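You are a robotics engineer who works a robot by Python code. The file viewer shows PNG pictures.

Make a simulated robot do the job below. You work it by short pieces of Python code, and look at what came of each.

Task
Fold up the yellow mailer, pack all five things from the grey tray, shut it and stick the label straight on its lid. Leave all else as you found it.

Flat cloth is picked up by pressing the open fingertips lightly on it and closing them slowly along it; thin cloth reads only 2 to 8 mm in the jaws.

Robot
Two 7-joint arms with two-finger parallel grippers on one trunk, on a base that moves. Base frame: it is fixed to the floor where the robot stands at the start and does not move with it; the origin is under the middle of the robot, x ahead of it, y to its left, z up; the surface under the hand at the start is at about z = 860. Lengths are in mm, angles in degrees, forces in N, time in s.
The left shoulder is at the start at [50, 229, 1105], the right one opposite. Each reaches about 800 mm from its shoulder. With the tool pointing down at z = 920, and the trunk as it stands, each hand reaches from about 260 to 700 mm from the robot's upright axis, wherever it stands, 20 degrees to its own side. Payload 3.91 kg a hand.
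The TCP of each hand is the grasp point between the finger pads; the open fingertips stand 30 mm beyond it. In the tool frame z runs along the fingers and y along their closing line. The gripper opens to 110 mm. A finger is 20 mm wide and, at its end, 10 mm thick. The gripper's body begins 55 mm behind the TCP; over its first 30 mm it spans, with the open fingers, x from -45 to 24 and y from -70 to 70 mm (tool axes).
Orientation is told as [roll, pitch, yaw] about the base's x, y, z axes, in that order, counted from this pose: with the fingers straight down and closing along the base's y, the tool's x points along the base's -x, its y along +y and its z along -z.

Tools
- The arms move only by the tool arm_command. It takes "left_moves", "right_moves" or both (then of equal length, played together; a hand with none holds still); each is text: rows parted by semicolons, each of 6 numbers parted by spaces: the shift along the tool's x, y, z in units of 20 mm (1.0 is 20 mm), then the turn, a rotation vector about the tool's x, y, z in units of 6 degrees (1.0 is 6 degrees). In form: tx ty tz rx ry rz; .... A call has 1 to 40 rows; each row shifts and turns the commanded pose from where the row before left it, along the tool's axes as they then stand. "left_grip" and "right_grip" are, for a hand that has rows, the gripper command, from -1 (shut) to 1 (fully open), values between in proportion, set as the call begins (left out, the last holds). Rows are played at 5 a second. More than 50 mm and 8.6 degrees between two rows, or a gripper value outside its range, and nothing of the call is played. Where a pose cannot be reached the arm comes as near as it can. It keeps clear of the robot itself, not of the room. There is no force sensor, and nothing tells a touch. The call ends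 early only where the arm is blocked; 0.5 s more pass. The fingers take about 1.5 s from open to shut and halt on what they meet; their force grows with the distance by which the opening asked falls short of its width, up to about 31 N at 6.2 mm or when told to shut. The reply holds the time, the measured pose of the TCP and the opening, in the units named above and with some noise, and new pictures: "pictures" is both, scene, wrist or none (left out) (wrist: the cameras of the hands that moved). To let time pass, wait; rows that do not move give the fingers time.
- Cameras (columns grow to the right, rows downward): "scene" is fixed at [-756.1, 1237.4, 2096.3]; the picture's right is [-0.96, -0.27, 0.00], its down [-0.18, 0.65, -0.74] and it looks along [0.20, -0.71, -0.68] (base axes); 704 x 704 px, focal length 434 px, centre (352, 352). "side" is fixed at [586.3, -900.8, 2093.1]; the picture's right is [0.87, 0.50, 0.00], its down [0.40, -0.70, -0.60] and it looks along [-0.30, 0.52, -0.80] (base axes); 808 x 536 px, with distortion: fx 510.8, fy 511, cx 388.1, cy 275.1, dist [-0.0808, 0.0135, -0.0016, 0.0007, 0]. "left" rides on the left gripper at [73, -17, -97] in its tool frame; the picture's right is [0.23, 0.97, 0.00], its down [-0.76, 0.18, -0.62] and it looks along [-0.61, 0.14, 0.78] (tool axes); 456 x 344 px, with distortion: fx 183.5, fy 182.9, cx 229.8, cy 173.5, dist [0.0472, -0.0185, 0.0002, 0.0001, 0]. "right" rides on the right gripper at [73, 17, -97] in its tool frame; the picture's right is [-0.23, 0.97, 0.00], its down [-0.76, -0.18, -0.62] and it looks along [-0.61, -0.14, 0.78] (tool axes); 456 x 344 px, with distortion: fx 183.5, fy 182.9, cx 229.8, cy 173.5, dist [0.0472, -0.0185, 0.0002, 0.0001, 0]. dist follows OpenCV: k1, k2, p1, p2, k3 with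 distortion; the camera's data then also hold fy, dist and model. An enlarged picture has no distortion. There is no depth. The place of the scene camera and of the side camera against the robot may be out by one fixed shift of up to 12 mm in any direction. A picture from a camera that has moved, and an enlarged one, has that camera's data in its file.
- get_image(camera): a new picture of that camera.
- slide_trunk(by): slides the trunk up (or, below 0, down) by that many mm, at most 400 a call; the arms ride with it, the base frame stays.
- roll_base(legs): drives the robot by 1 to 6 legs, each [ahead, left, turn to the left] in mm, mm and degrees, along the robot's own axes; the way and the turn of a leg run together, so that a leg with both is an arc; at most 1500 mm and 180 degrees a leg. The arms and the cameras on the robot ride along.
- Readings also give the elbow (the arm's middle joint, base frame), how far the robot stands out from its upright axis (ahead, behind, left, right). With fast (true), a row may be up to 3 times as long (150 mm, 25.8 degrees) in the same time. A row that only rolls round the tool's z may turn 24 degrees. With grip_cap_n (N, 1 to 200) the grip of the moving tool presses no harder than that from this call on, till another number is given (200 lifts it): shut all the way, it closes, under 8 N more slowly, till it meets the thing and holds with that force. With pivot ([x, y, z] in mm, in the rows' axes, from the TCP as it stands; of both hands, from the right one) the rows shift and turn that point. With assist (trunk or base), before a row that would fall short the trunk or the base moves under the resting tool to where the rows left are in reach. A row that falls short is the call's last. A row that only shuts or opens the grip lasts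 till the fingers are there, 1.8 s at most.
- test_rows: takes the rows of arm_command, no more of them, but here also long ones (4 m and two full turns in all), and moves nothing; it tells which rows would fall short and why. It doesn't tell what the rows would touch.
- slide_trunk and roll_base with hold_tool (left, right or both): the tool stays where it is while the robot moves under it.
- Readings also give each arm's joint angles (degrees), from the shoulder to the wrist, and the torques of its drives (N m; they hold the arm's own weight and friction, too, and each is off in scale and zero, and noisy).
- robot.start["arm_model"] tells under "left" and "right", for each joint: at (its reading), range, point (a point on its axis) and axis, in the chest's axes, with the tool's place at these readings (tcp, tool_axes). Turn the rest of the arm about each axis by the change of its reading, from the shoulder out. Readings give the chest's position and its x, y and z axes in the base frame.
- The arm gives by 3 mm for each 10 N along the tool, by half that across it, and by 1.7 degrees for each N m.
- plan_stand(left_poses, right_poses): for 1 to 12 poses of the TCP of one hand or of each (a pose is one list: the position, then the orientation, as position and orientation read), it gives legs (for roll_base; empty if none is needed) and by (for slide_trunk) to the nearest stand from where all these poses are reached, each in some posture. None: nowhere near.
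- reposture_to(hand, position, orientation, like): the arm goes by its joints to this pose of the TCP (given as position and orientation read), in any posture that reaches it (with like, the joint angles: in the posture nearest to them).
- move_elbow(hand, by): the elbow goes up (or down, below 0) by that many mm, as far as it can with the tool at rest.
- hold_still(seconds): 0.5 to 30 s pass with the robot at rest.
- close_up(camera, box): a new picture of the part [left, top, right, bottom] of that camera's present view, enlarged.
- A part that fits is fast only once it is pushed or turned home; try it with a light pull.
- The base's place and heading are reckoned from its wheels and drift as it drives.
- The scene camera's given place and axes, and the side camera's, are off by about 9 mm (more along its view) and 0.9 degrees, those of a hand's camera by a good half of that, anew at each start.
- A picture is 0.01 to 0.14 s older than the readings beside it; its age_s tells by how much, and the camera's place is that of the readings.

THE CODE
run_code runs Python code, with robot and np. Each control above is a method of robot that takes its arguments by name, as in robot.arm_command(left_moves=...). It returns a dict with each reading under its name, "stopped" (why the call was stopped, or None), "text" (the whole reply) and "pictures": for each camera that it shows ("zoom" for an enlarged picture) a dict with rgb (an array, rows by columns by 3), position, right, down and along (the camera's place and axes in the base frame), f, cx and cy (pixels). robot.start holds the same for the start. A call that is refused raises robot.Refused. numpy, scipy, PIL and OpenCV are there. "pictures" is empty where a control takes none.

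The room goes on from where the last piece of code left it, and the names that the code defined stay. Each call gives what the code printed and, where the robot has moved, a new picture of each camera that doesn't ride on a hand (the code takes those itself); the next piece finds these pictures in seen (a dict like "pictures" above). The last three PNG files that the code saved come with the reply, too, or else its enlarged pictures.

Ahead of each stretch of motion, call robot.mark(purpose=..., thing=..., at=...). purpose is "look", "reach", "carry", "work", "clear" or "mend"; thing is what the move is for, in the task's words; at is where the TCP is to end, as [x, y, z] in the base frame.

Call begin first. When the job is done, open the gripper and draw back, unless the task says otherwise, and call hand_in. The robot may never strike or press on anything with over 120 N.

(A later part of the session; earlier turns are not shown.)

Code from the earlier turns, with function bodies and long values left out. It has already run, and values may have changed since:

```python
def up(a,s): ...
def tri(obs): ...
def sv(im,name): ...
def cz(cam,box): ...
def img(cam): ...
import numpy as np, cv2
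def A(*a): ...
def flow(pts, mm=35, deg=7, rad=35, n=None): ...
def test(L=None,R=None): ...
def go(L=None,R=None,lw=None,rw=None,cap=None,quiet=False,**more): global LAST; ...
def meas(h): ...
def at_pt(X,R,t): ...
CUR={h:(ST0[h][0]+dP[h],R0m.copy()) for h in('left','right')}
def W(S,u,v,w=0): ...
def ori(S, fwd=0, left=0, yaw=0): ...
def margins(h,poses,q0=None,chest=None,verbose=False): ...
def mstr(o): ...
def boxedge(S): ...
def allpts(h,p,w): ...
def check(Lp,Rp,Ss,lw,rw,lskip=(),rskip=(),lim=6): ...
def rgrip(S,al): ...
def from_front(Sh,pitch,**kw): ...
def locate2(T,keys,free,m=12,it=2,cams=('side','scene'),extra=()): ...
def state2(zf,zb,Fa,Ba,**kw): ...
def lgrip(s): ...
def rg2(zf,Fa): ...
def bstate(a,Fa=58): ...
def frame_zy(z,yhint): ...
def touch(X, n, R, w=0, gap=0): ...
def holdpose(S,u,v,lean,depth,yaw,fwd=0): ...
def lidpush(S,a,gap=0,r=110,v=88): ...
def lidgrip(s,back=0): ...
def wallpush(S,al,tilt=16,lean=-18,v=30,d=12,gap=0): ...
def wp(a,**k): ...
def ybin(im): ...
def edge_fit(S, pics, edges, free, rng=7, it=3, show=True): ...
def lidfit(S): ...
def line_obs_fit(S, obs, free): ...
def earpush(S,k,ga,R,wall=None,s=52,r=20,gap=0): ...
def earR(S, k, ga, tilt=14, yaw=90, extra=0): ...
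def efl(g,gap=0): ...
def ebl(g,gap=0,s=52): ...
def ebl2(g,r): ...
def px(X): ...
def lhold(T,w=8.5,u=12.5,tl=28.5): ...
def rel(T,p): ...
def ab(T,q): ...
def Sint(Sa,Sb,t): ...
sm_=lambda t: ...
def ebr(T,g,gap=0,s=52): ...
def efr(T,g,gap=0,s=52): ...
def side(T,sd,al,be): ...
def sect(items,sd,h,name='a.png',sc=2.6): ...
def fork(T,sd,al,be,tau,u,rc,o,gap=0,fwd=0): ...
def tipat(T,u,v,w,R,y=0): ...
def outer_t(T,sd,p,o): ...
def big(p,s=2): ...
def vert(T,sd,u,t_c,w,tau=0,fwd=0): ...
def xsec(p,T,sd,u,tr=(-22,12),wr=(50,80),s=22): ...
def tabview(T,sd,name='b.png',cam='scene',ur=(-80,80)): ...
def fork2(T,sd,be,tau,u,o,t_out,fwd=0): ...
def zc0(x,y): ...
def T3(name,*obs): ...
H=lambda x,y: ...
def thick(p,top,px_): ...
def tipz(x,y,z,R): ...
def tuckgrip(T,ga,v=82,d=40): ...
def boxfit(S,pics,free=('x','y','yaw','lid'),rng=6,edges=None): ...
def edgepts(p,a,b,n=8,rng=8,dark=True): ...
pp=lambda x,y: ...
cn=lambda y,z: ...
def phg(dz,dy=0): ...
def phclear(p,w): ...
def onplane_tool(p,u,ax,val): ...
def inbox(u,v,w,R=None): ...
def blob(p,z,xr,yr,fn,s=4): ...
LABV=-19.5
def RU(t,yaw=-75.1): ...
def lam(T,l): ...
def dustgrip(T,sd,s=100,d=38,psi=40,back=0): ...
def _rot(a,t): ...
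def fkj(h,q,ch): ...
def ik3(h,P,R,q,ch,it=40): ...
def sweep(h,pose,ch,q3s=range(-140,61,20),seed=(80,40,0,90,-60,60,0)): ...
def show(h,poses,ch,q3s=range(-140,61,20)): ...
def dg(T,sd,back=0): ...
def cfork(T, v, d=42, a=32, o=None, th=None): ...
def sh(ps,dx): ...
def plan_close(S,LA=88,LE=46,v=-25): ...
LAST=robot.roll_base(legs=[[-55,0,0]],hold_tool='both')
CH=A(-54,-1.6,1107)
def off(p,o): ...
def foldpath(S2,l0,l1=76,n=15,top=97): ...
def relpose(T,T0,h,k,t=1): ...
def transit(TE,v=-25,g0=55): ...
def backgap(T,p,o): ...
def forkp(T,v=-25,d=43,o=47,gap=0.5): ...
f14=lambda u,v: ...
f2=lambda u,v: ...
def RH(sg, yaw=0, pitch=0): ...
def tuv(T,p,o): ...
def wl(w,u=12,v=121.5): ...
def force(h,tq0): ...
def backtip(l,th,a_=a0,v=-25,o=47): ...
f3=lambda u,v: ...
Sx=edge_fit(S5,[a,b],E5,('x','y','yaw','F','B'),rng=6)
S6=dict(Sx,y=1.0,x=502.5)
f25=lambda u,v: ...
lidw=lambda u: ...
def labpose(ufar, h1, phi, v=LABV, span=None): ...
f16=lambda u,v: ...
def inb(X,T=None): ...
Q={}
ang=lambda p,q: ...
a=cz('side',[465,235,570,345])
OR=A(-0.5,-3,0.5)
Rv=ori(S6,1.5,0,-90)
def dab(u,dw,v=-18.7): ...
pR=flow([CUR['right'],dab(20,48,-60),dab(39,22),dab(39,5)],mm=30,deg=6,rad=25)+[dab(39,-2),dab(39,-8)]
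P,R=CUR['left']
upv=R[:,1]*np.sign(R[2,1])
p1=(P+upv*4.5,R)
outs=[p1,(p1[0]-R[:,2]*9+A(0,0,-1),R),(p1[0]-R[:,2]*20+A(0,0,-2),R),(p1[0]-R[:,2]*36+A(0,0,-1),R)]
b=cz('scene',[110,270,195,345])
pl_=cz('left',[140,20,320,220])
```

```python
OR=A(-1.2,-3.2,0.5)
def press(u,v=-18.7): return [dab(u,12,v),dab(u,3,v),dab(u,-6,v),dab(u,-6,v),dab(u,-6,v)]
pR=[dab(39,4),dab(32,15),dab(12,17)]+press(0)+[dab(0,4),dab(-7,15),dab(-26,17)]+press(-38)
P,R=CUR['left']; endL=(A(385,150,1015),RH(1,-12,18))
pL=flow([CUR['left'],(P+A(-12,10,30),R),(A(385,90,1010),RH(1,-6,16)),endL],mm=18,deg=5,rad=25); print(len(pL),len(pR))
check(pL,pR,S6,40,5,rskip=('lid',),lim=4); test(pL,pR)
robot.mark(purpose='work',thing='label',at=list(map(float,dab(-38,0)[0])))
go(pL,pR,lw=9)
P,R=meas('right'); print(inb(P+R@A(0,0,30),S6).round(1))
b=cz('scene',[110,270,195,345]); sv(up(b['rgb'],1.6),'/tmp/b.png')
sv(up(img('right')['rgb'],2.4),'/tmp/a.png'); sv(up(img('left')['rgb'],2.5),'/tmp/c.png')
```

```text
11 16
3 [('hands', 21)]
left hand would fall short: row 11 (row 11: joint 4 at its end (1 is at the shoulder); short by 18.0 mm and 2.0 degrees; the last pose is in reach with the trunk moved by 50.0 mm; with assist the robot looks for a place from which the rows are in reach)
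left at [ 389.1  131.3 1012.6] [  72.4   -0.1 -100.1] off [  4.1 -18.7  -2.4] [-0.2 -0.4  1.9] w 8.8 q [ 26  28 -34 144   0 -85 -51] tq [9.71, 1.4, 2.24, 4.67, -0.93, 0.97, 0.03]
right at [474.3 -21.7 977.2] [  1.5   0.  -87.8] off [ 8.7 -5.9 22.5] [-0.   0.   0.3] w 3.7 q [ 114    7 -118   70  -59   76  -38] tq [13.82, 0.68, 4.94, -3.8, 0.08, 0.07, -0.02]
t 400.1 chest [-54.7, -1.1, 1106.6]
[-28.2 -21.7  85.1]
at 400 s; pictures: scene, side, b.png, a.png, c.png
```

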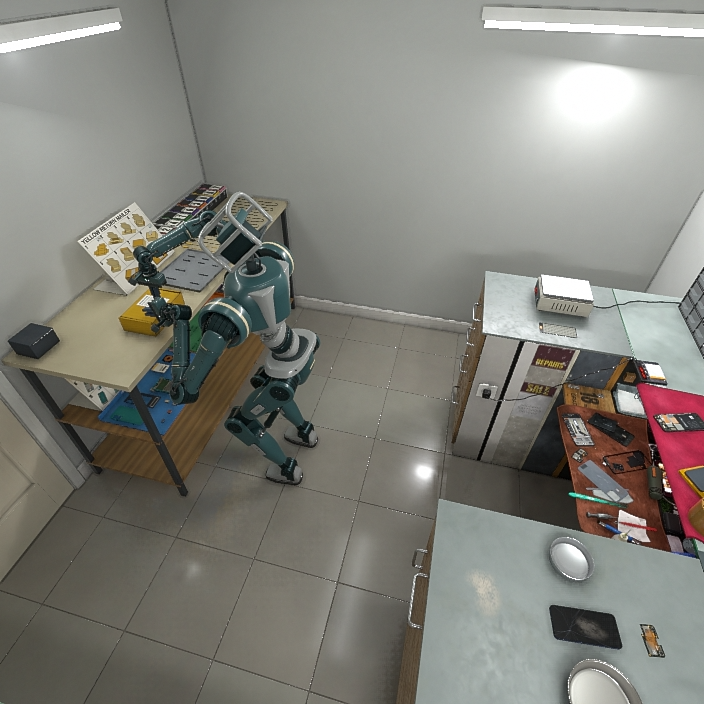

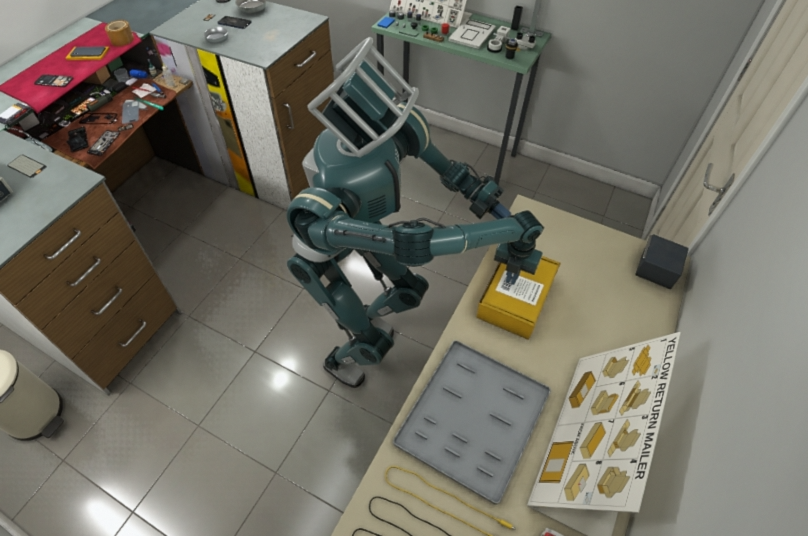

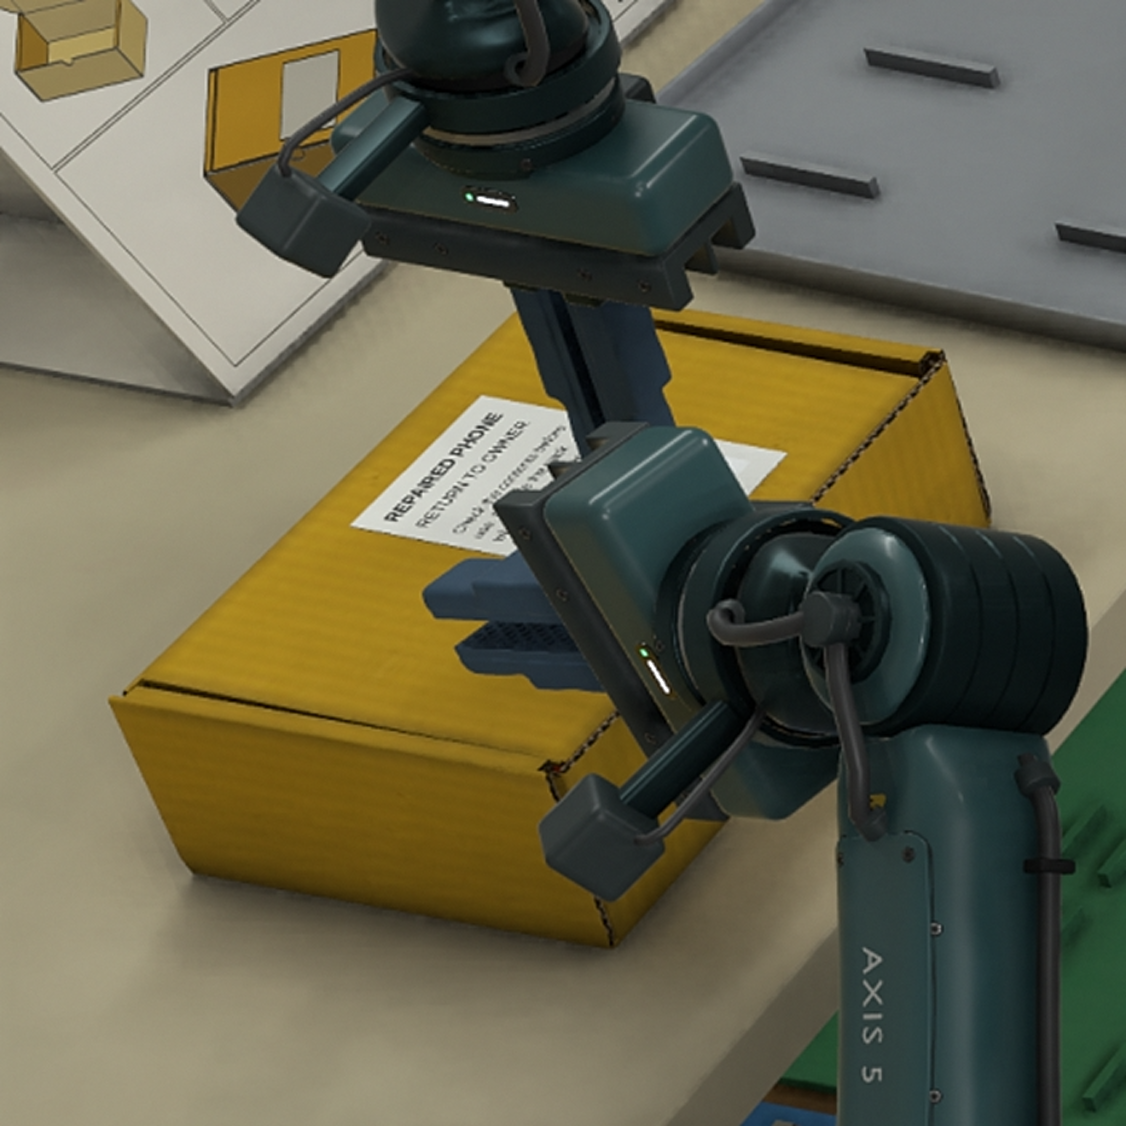

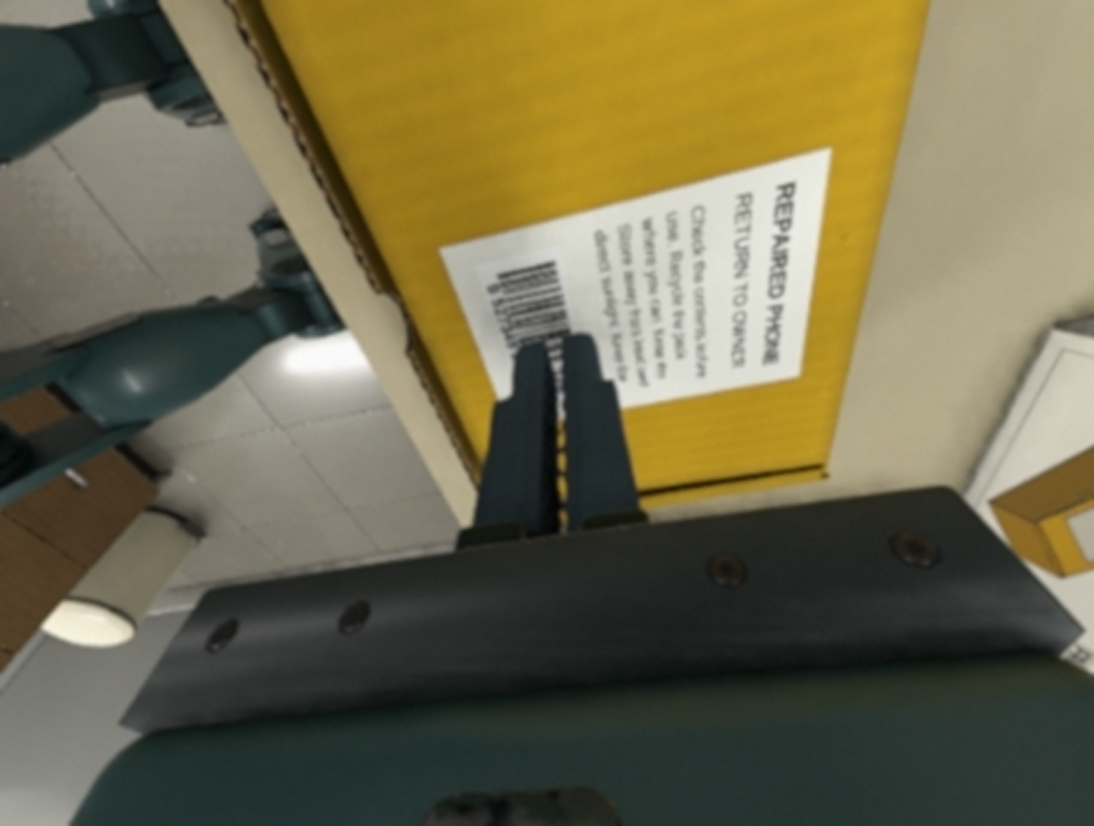

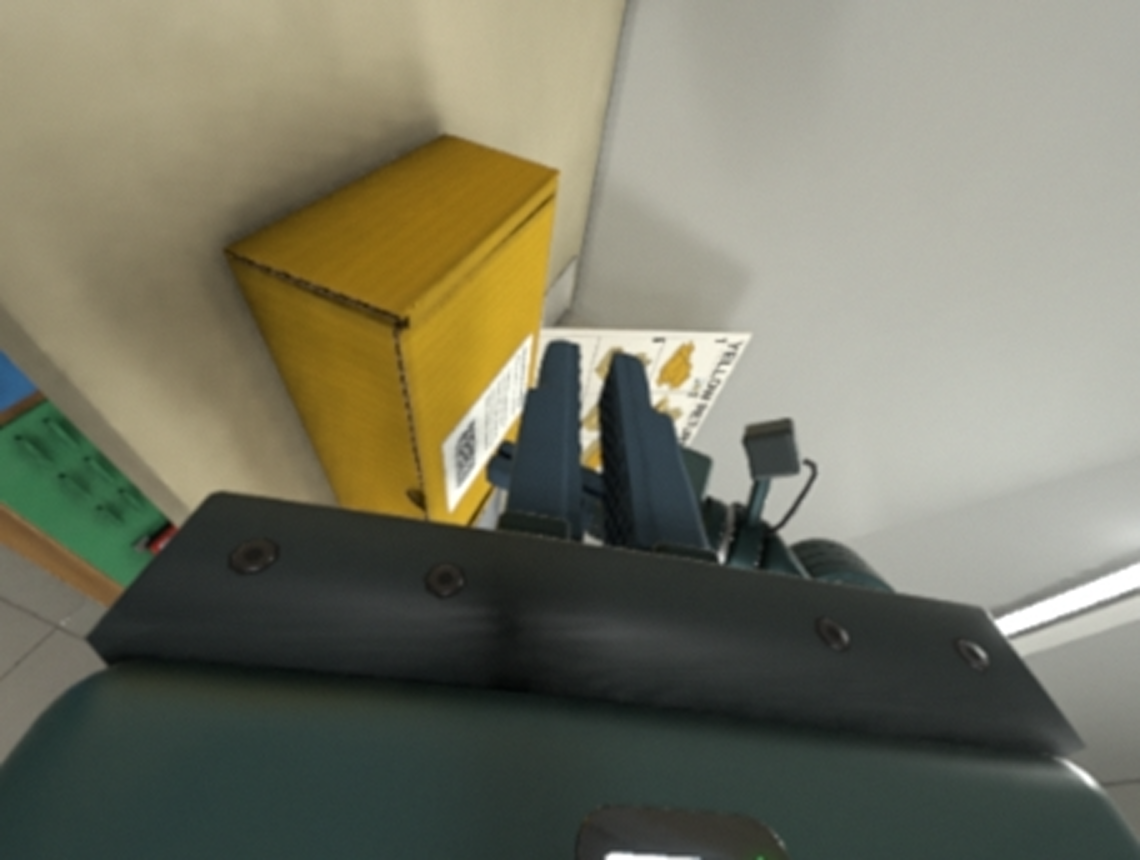

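```python
CUR['right']=pR[10]; CUR['left']=meas('left')
print((meas('right')[0]-CUR['right'][0]).round(1))
OR=A(-1.2,-4.5,0)
robot.mark(purpose='work',thing='label',at=list(map(float,dab(-38,0)[0])))
p1=press(-38)+[dab(-38,4),dab(-32,15,-14)]
go(R=p1,quiet=True)
p2=[dab(-12,19,0),dab(1,17,6)]+press(1,7)[1:]+[dab(1,4,7),dab(1,15,2),dab(1,18,-20),dab(1,16,-42)]+press(1,-44)[1:]
check(None,p2,S6,9,54,rskip=('lid',),lim=4)
robot.mark(purpose='work',thing='label',at=list(map(float,dab(1,0,-44)[0])))
go(R=p2,rw=54)
P,R=meas('right'); print([inb(P+R@A(0,y,30),S6).round(1) for y in (-32,32)])
sv(up(img('right')['rgb'],2.4),'/tmp/a.png'); sv(up(cz('left',[80,40,260,220])['rgb'],2.5),'/tmp/c.png')
```

```text
[-3.3 -6.3 -0.7]
left at [ 387.6  131.7 1013.9] [  72.5   -0.1 -100.1] off [-1.5  0.4  1.3] [-0.  -0.1  0. ] w 8.8 q [ 25  28 -33 144   0 -84 -51] tq [9.34, 2.03, 2.51, 4.9, -0.84, 0.99, 0.0]
right at [505.6 -42.2 963.1] [  1.7   0.1 -87.9] off [ 0.2 -3.7  7.1] [ 0.1 -0.2  0.2] w 54.3 q [ 111    7 -119   63  -60   76  -44] tq [8.7, -0.09, 1.89, -2.21, -0.03, -0.12, 0.03]
t 404.9 chest [-54.9, -2.0, 1107.6]
[array([-29.5, -43.3,  70.1]), array([ 34.5, -43.1,  72. ])]
at 405 s; pictures: scene, side, a.png, c.png
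```

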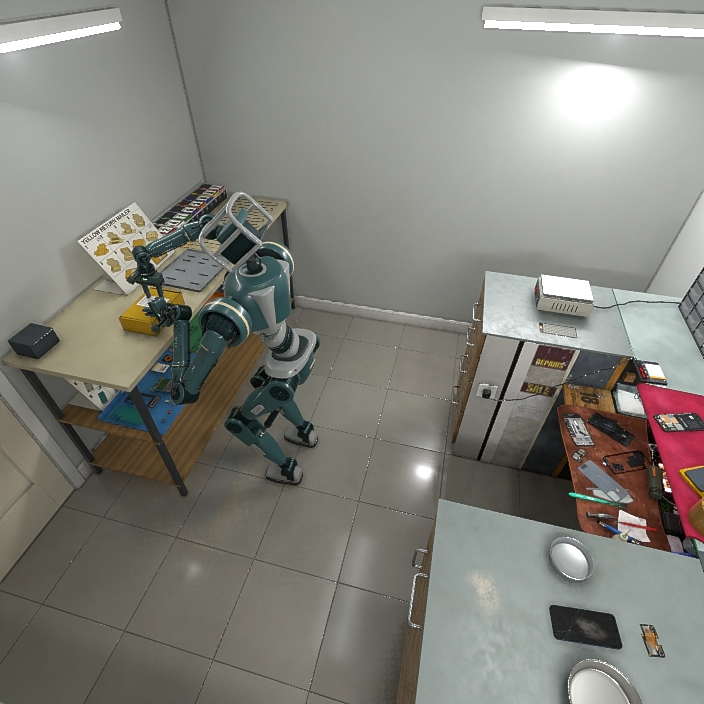

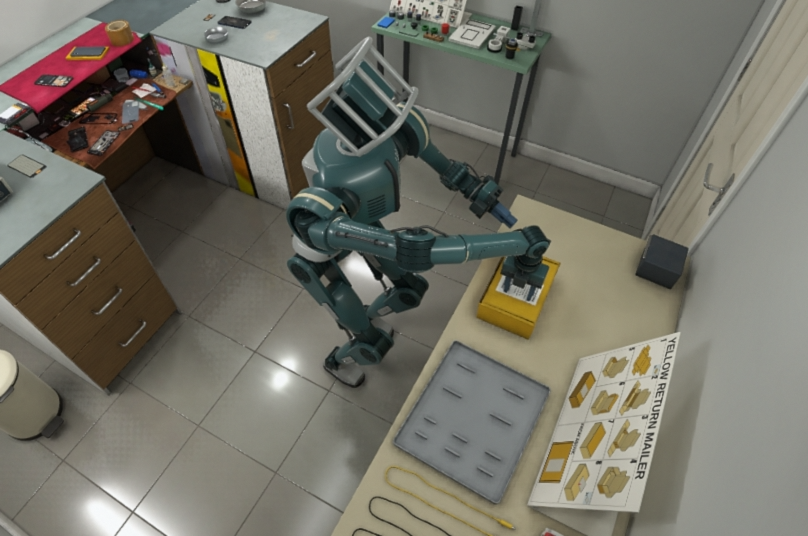

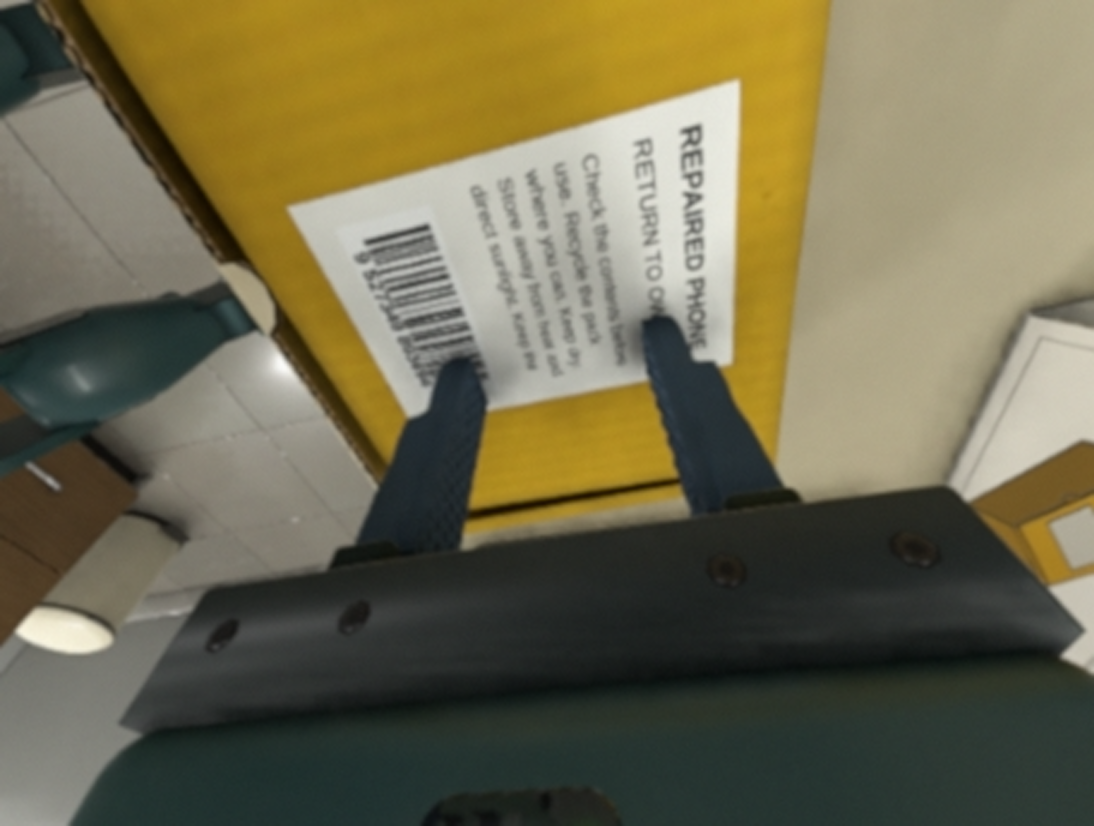

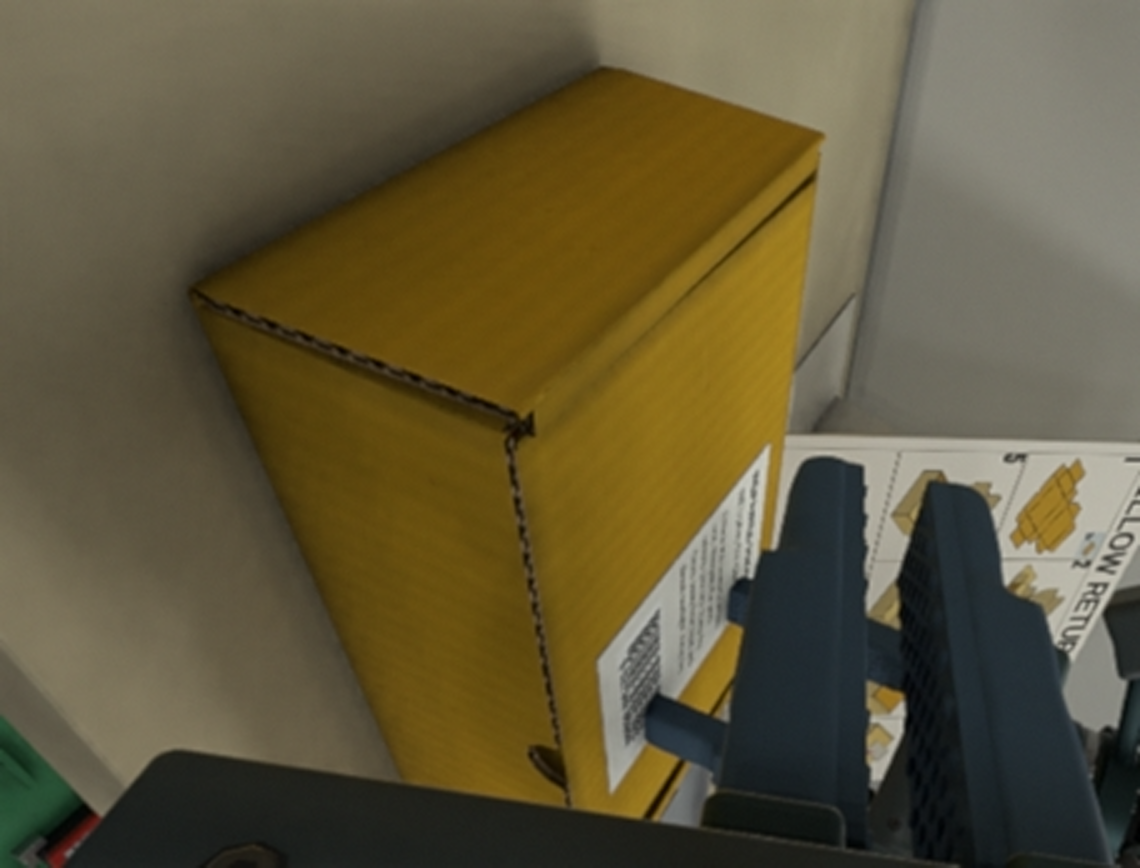

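```python
import inspect
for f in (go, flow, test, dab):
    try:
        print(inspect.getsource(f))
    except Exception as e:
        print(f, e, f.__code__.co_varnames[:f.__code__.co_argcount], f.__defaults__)
print(CUR)
print(dab(1,15,-44))
```

```text
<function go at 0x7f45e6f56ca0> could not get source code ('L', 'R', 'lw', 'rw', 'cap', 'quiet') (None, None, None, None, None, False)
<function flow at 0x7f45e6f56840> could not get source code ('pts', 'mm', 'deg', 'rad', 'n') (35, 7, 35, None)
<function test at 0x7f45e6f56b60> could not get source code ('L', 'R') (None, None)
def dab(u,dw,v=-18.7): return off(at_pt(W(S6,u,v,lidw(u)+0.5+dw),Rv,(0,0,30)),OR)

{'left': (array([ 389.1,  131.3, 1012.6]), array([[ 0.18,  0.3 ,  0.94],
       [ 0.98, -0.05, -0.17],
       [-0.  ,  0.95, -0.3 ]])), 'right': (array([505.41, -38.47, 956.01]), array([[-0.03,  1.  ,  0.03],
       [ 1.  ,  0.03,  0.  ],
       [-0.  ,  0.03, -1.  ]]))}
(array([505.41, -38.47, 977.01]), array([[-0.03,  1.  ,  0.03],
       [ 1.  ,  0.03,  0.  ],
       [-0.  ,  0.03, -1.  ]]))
at 405 s; pictures: none, as the robot has not moved
```

```python
p1=dab(1,45,-44)
p2=(np.array([470.,-120,1050]),Rv)
p3=(np.array([420.,-230,1060]),Rv)
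try:
    Rp=flow([CUR['right'],p1,p2,p3])
except Exception as e:
    print('err',e)
for P,R in Rp: print(np.round(P,1))
Lp=[CUR['left']]*len(Rp)
print(test(None,Rp))
```

```text
[505.1 -39.2 989. ]
[ 497.6  -56.3 1015.2]
[ 486.   -83.1 1030.5]
[ 473.9 -110.9 1043.6]
[ 460.8 -140.1 1051.4]
[ 447.2 -170.1 1054.6]
[ 433.6 -200.  1057.3]
[ 420. -230. 1060.]
every row is in reach
{'stopped': None, 'text': 'every row is in reach', 'every row is in reach': '', 'pictures': {}}
at 405 s; pictures: scene, side
```

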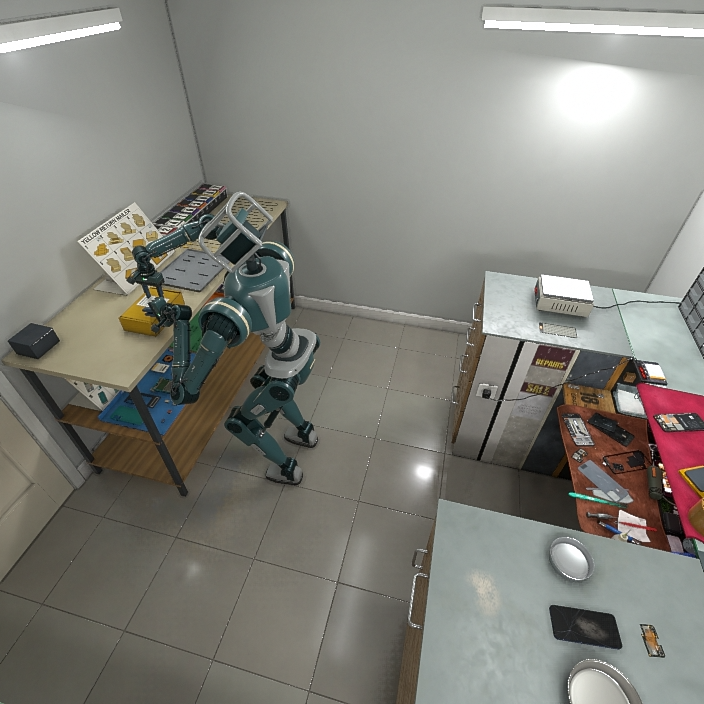

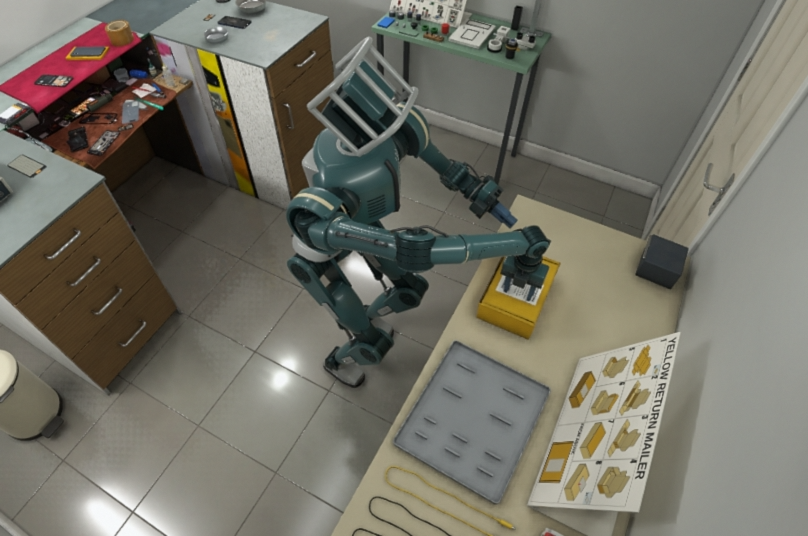

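```python
robot.mark(purpose='clear',thing='label on the yellow mailer',at=[420,-230,1060])
r=go(None,Rp[:1],quiet=True)
r=go([CUR['left']]*len(Rp[1:]),Rp[1:],lw=90,rw=100)
print(r['text'][:1500] if isinstance(r,dict) else r)
```

```text
left at [ 388.5  131.  1012.1] [  72.4   -0.1 -100.1] off [-0.6 -0.3 -0.5] [0. 0. 0.] w 89.8 q [ 26  28 -33 144   0 -85 -51] tq [9.37, 1.75, 2.21, 4.91, -0.85, 0.95, -0.01]
right at [ 419.5 -235.1 1061.2] [  1.3   0.  -87.8] off [-0.5 -5.1  1.2] [-0.   0.2  0.3] w 99.4 q [ 132   42 -122   94  -61   86  -50] tq [11.01, -3.04, 5.64, -3.59, -0.03, 0.0, 0.02]
t 407.9 chest [-54.4, -1.0, 1105.6]
clock: 407.9
left_position: [388.5, 131.0, 1012.1]
left_orientation: [72.4, -0.1, -100.1]
left_width: 89.8
left_joint angles: [25.5, 28.4, -33.3, 143.8, 0.0, -84.8, -51.3]
left_joint torques: [9.37, 1.75, 2.21, 4.91, -0.85, 0.95, -0.01]
left_elbow: [129.6, 363.9, 862.4]
right_position: [419.5, -235.1, 1061.2]
right_orientation: [1.3, 0.0, -87.8]
right_width: 99.4
right_joint angles: [131.8, 42.1, -122.4, 94.2, -61.4, 85.6, -49.6]
right_joint torques: [11.01, -3.04, 5.64, -3.59, -0.03, 0.0, 0.02]
right_elbow: [182.4, -423.4, 1260.1]
left joints allow a turn about the tool's z of: [210.0, -80.0]
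right joints allow a turn about the tool's z of: [230.0, -120.0]
trunk travel left (down, up): [-327.0, 176.0]
robot x, y, heading: [-57.1, -0.2, -0.2]
stands out: [540.0, 295.0, 437.0, 498.0]
chest position: [-54.4, -1.0, 1105.6]
chest axes: [[1.0, 0.0001, 0.0], [-0.0001, 1.0, 0.0], [0.0, 0.0, 1.0]]
at 408 s; pictures: scene, side
```

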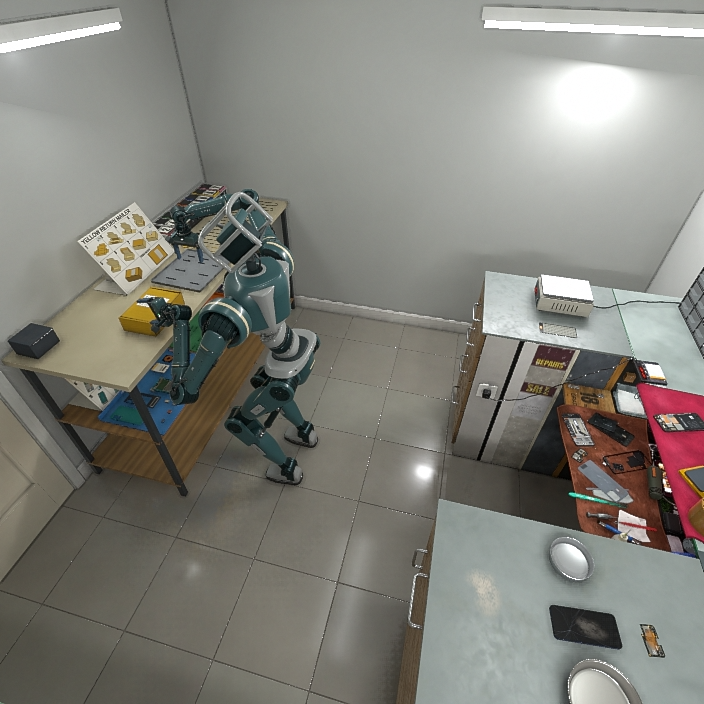

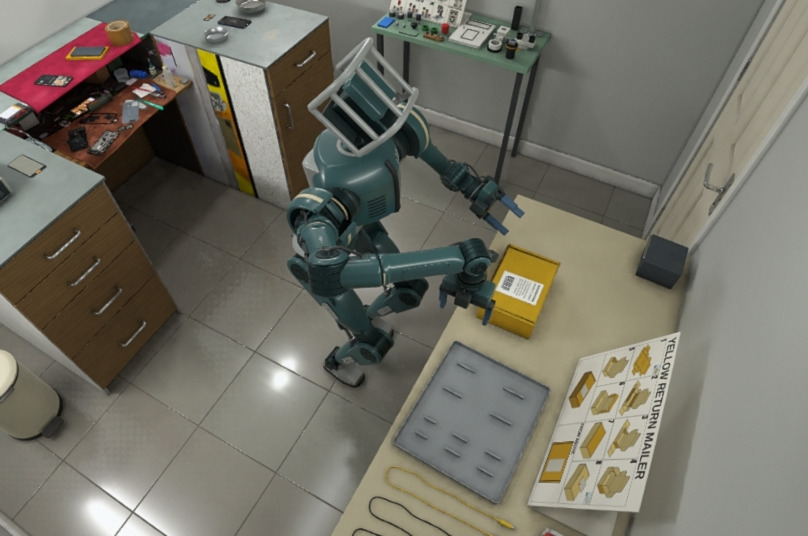

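```python
from PIL import Image
a=robot.close_up(camera='side',box=[465,235,570,345])['pictures']['zoom']
b=robot.close_up(camera='scene',box=[110,270,195,345])['pictures']['zoom']
c=robot.get_image(camera='left')['pictures']['left']
d=robot.get_image(camera='right')['pictures']['right']
Image.fromarray(a['rgb']).save('fin_side.png')
Image.fromarray(b['rgb']).save('fin_scene.png')
Image.fromarray(np.hstack([c['rgb'],d['rgb']])).resize((1824,688)).save('fin_wr.png')
```

```text
at 408 s; pictures: fin_side.png, fin_scene.png, fin_wr.png
```

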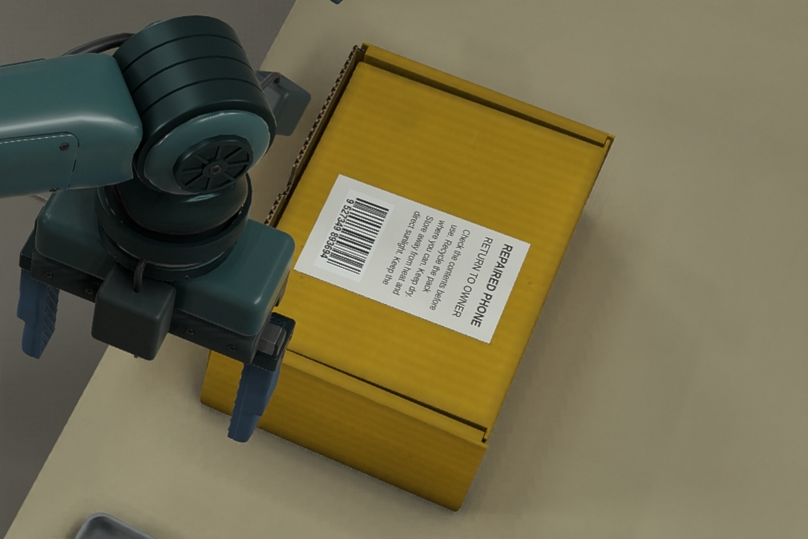

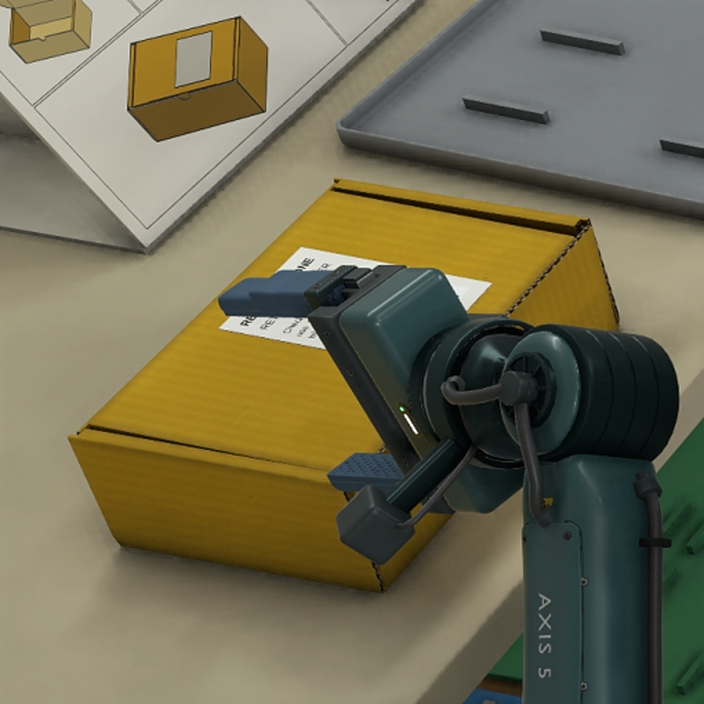

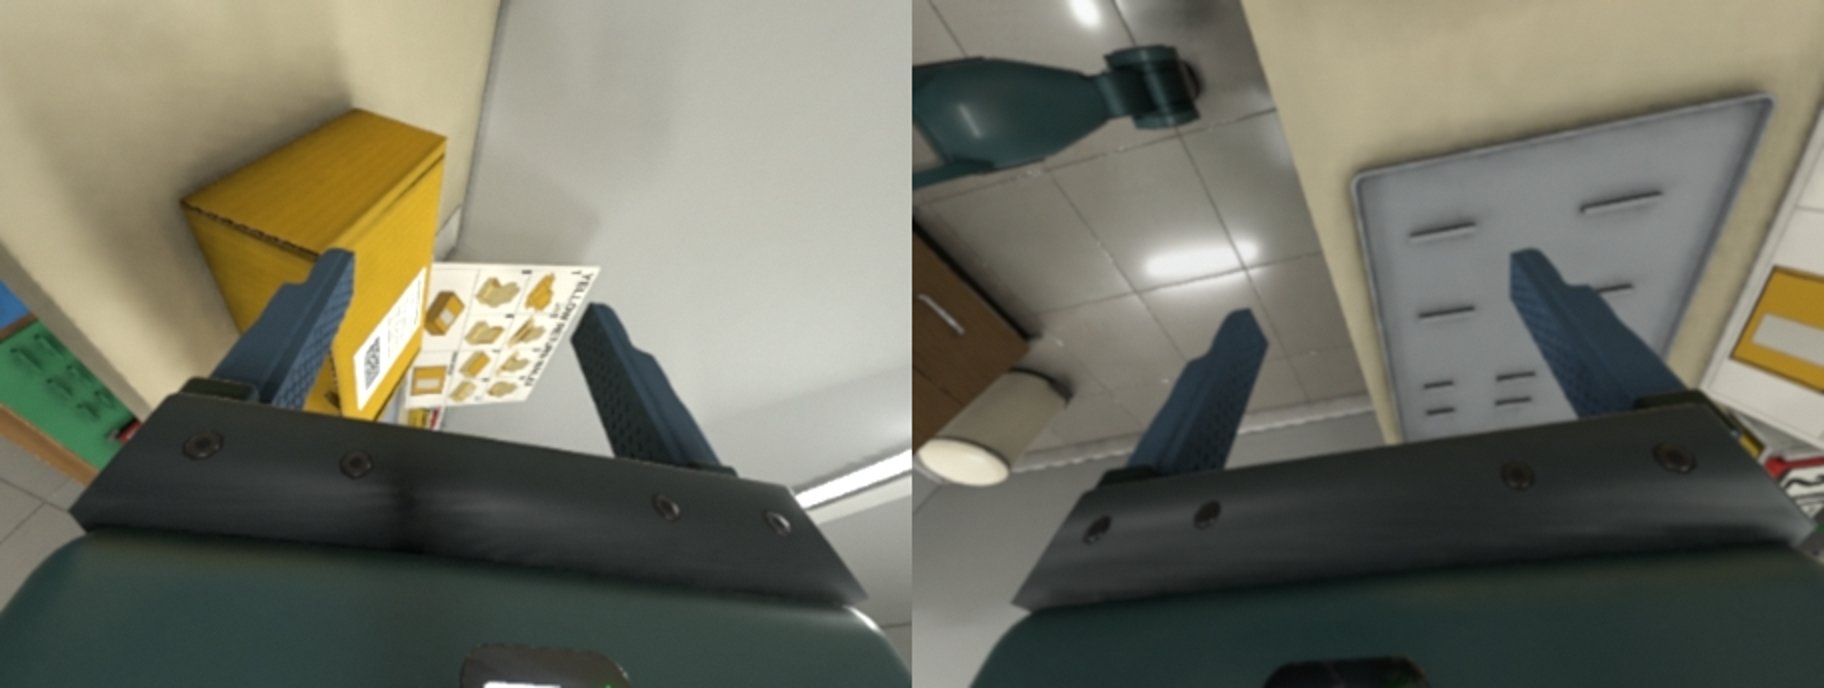

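```python
PL,RL=CUR['left']
Lp=flow([(PL,RL),(np.array([430.,220,1065]),RL)])
for P,R in Lp: print(np.round(P,1))
t=test(Lp,None)
```

```text
[ 399.3  153.5 1025.7]
[ 409.6  175.7 1038.8]
[ 419.8  197.8 1051.9]
[ 430.  220. 1065.]
every row is in reach
at 408 s; pictures: scene, side
```

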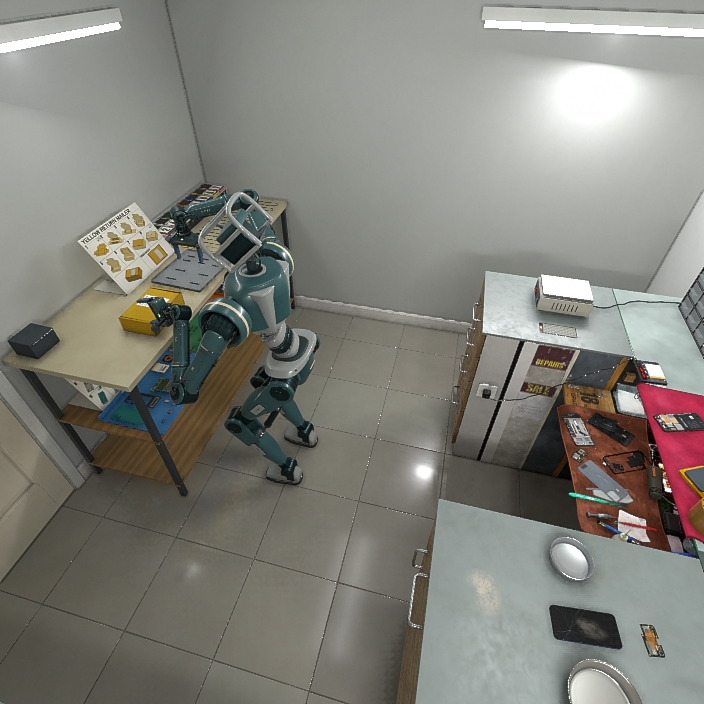

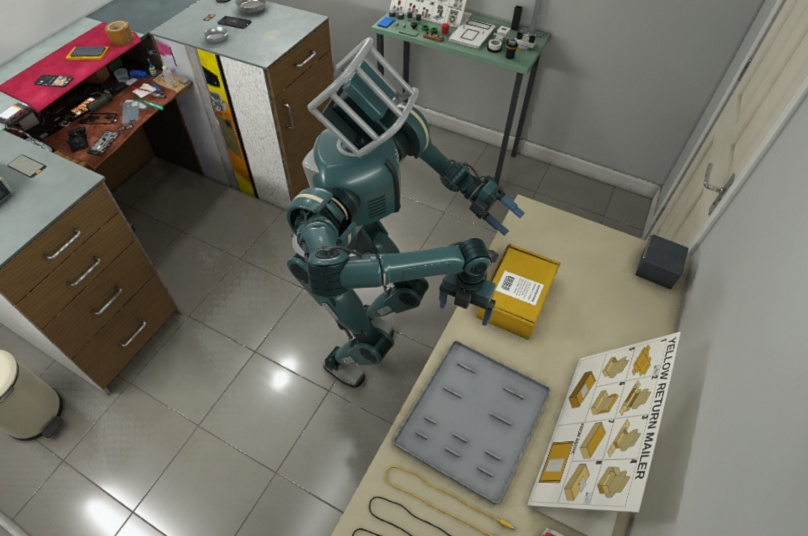

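```python
robot.mark(purpose='clear',thing='yellow mailer',at=[430,220,1065])
r=go(Lp,None)
a=robot.close_up(camera='side',box=[465,235,570,345])['pictures']['zoom']
b=robot.close_up(camera='scene',box=[110,270,195,345])['pictures']['zoom']
Image.fromarray(a['rgb']).save('fin_side.png')
Image.fromarray(b['rgb']).save('fin_scene.png')
```

```text
left at [ 426.7  221.2 1063.4] [  72.4   -0.1 -100.2] off [-3.3  1.2 -1.6] [-0.   0.  -0.1] w 89.8 q [ 29  41 -13 138  26 -78 -56] tq [9.78, 4.35, 2.88, 4.19, -0.84, 0.95, 0.1]
right at [ 419.5 -235.2 1061. ] [  1.3   0.  -87.8] off [-0.5 -5.2  1. ] [-0.   0.2  0.3] w 99.4 q [ 132   42 -122   94  -61   86  -50] tq [11.45, -3.35, 5.56, -3.38, -0.01, -0.02, 0.03]
t 409.3 chest [-54.4, -1.0, 1105.6]
at 409 s; pictures: scene, side, fin_side.png, fin_scene.png
```

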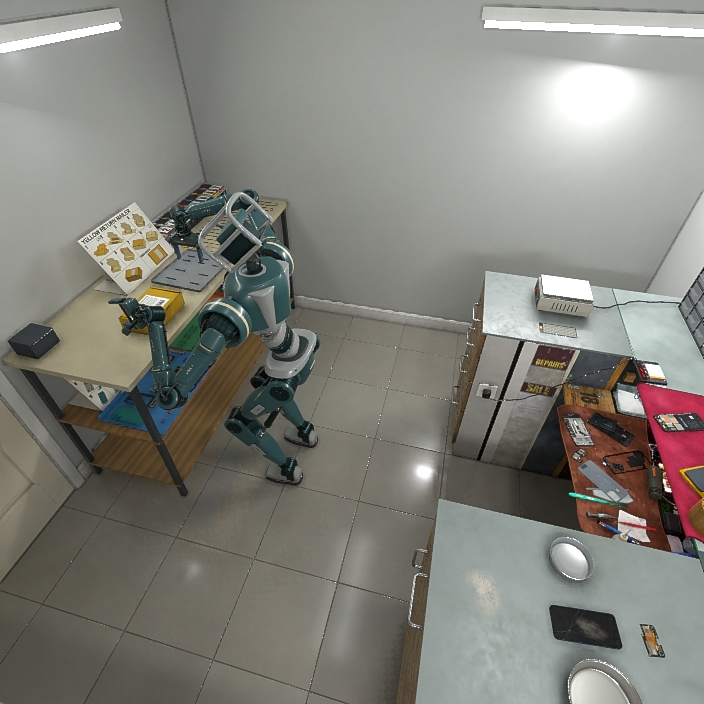

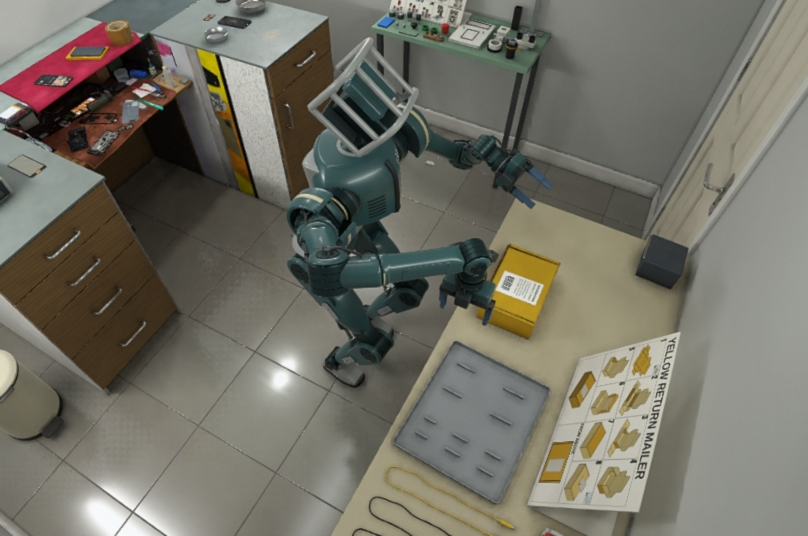

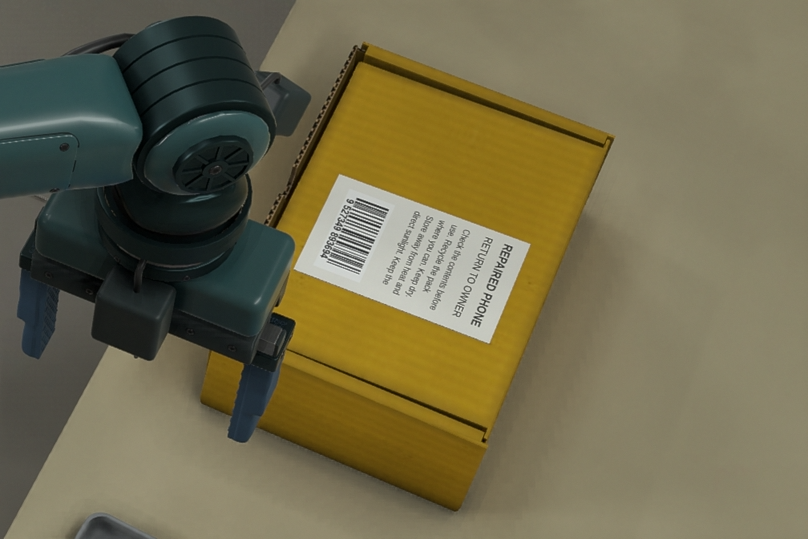

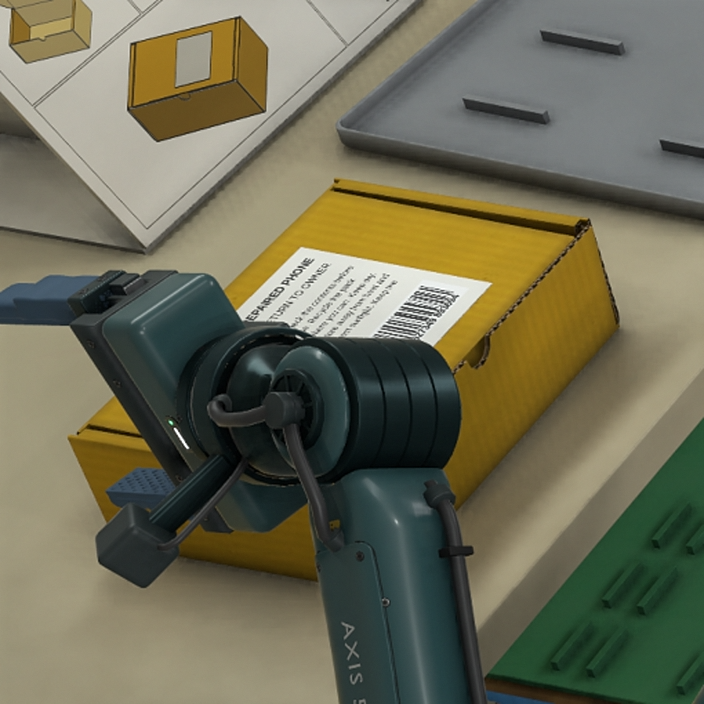

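Request:
hand_in()

```text
Handed in.
```

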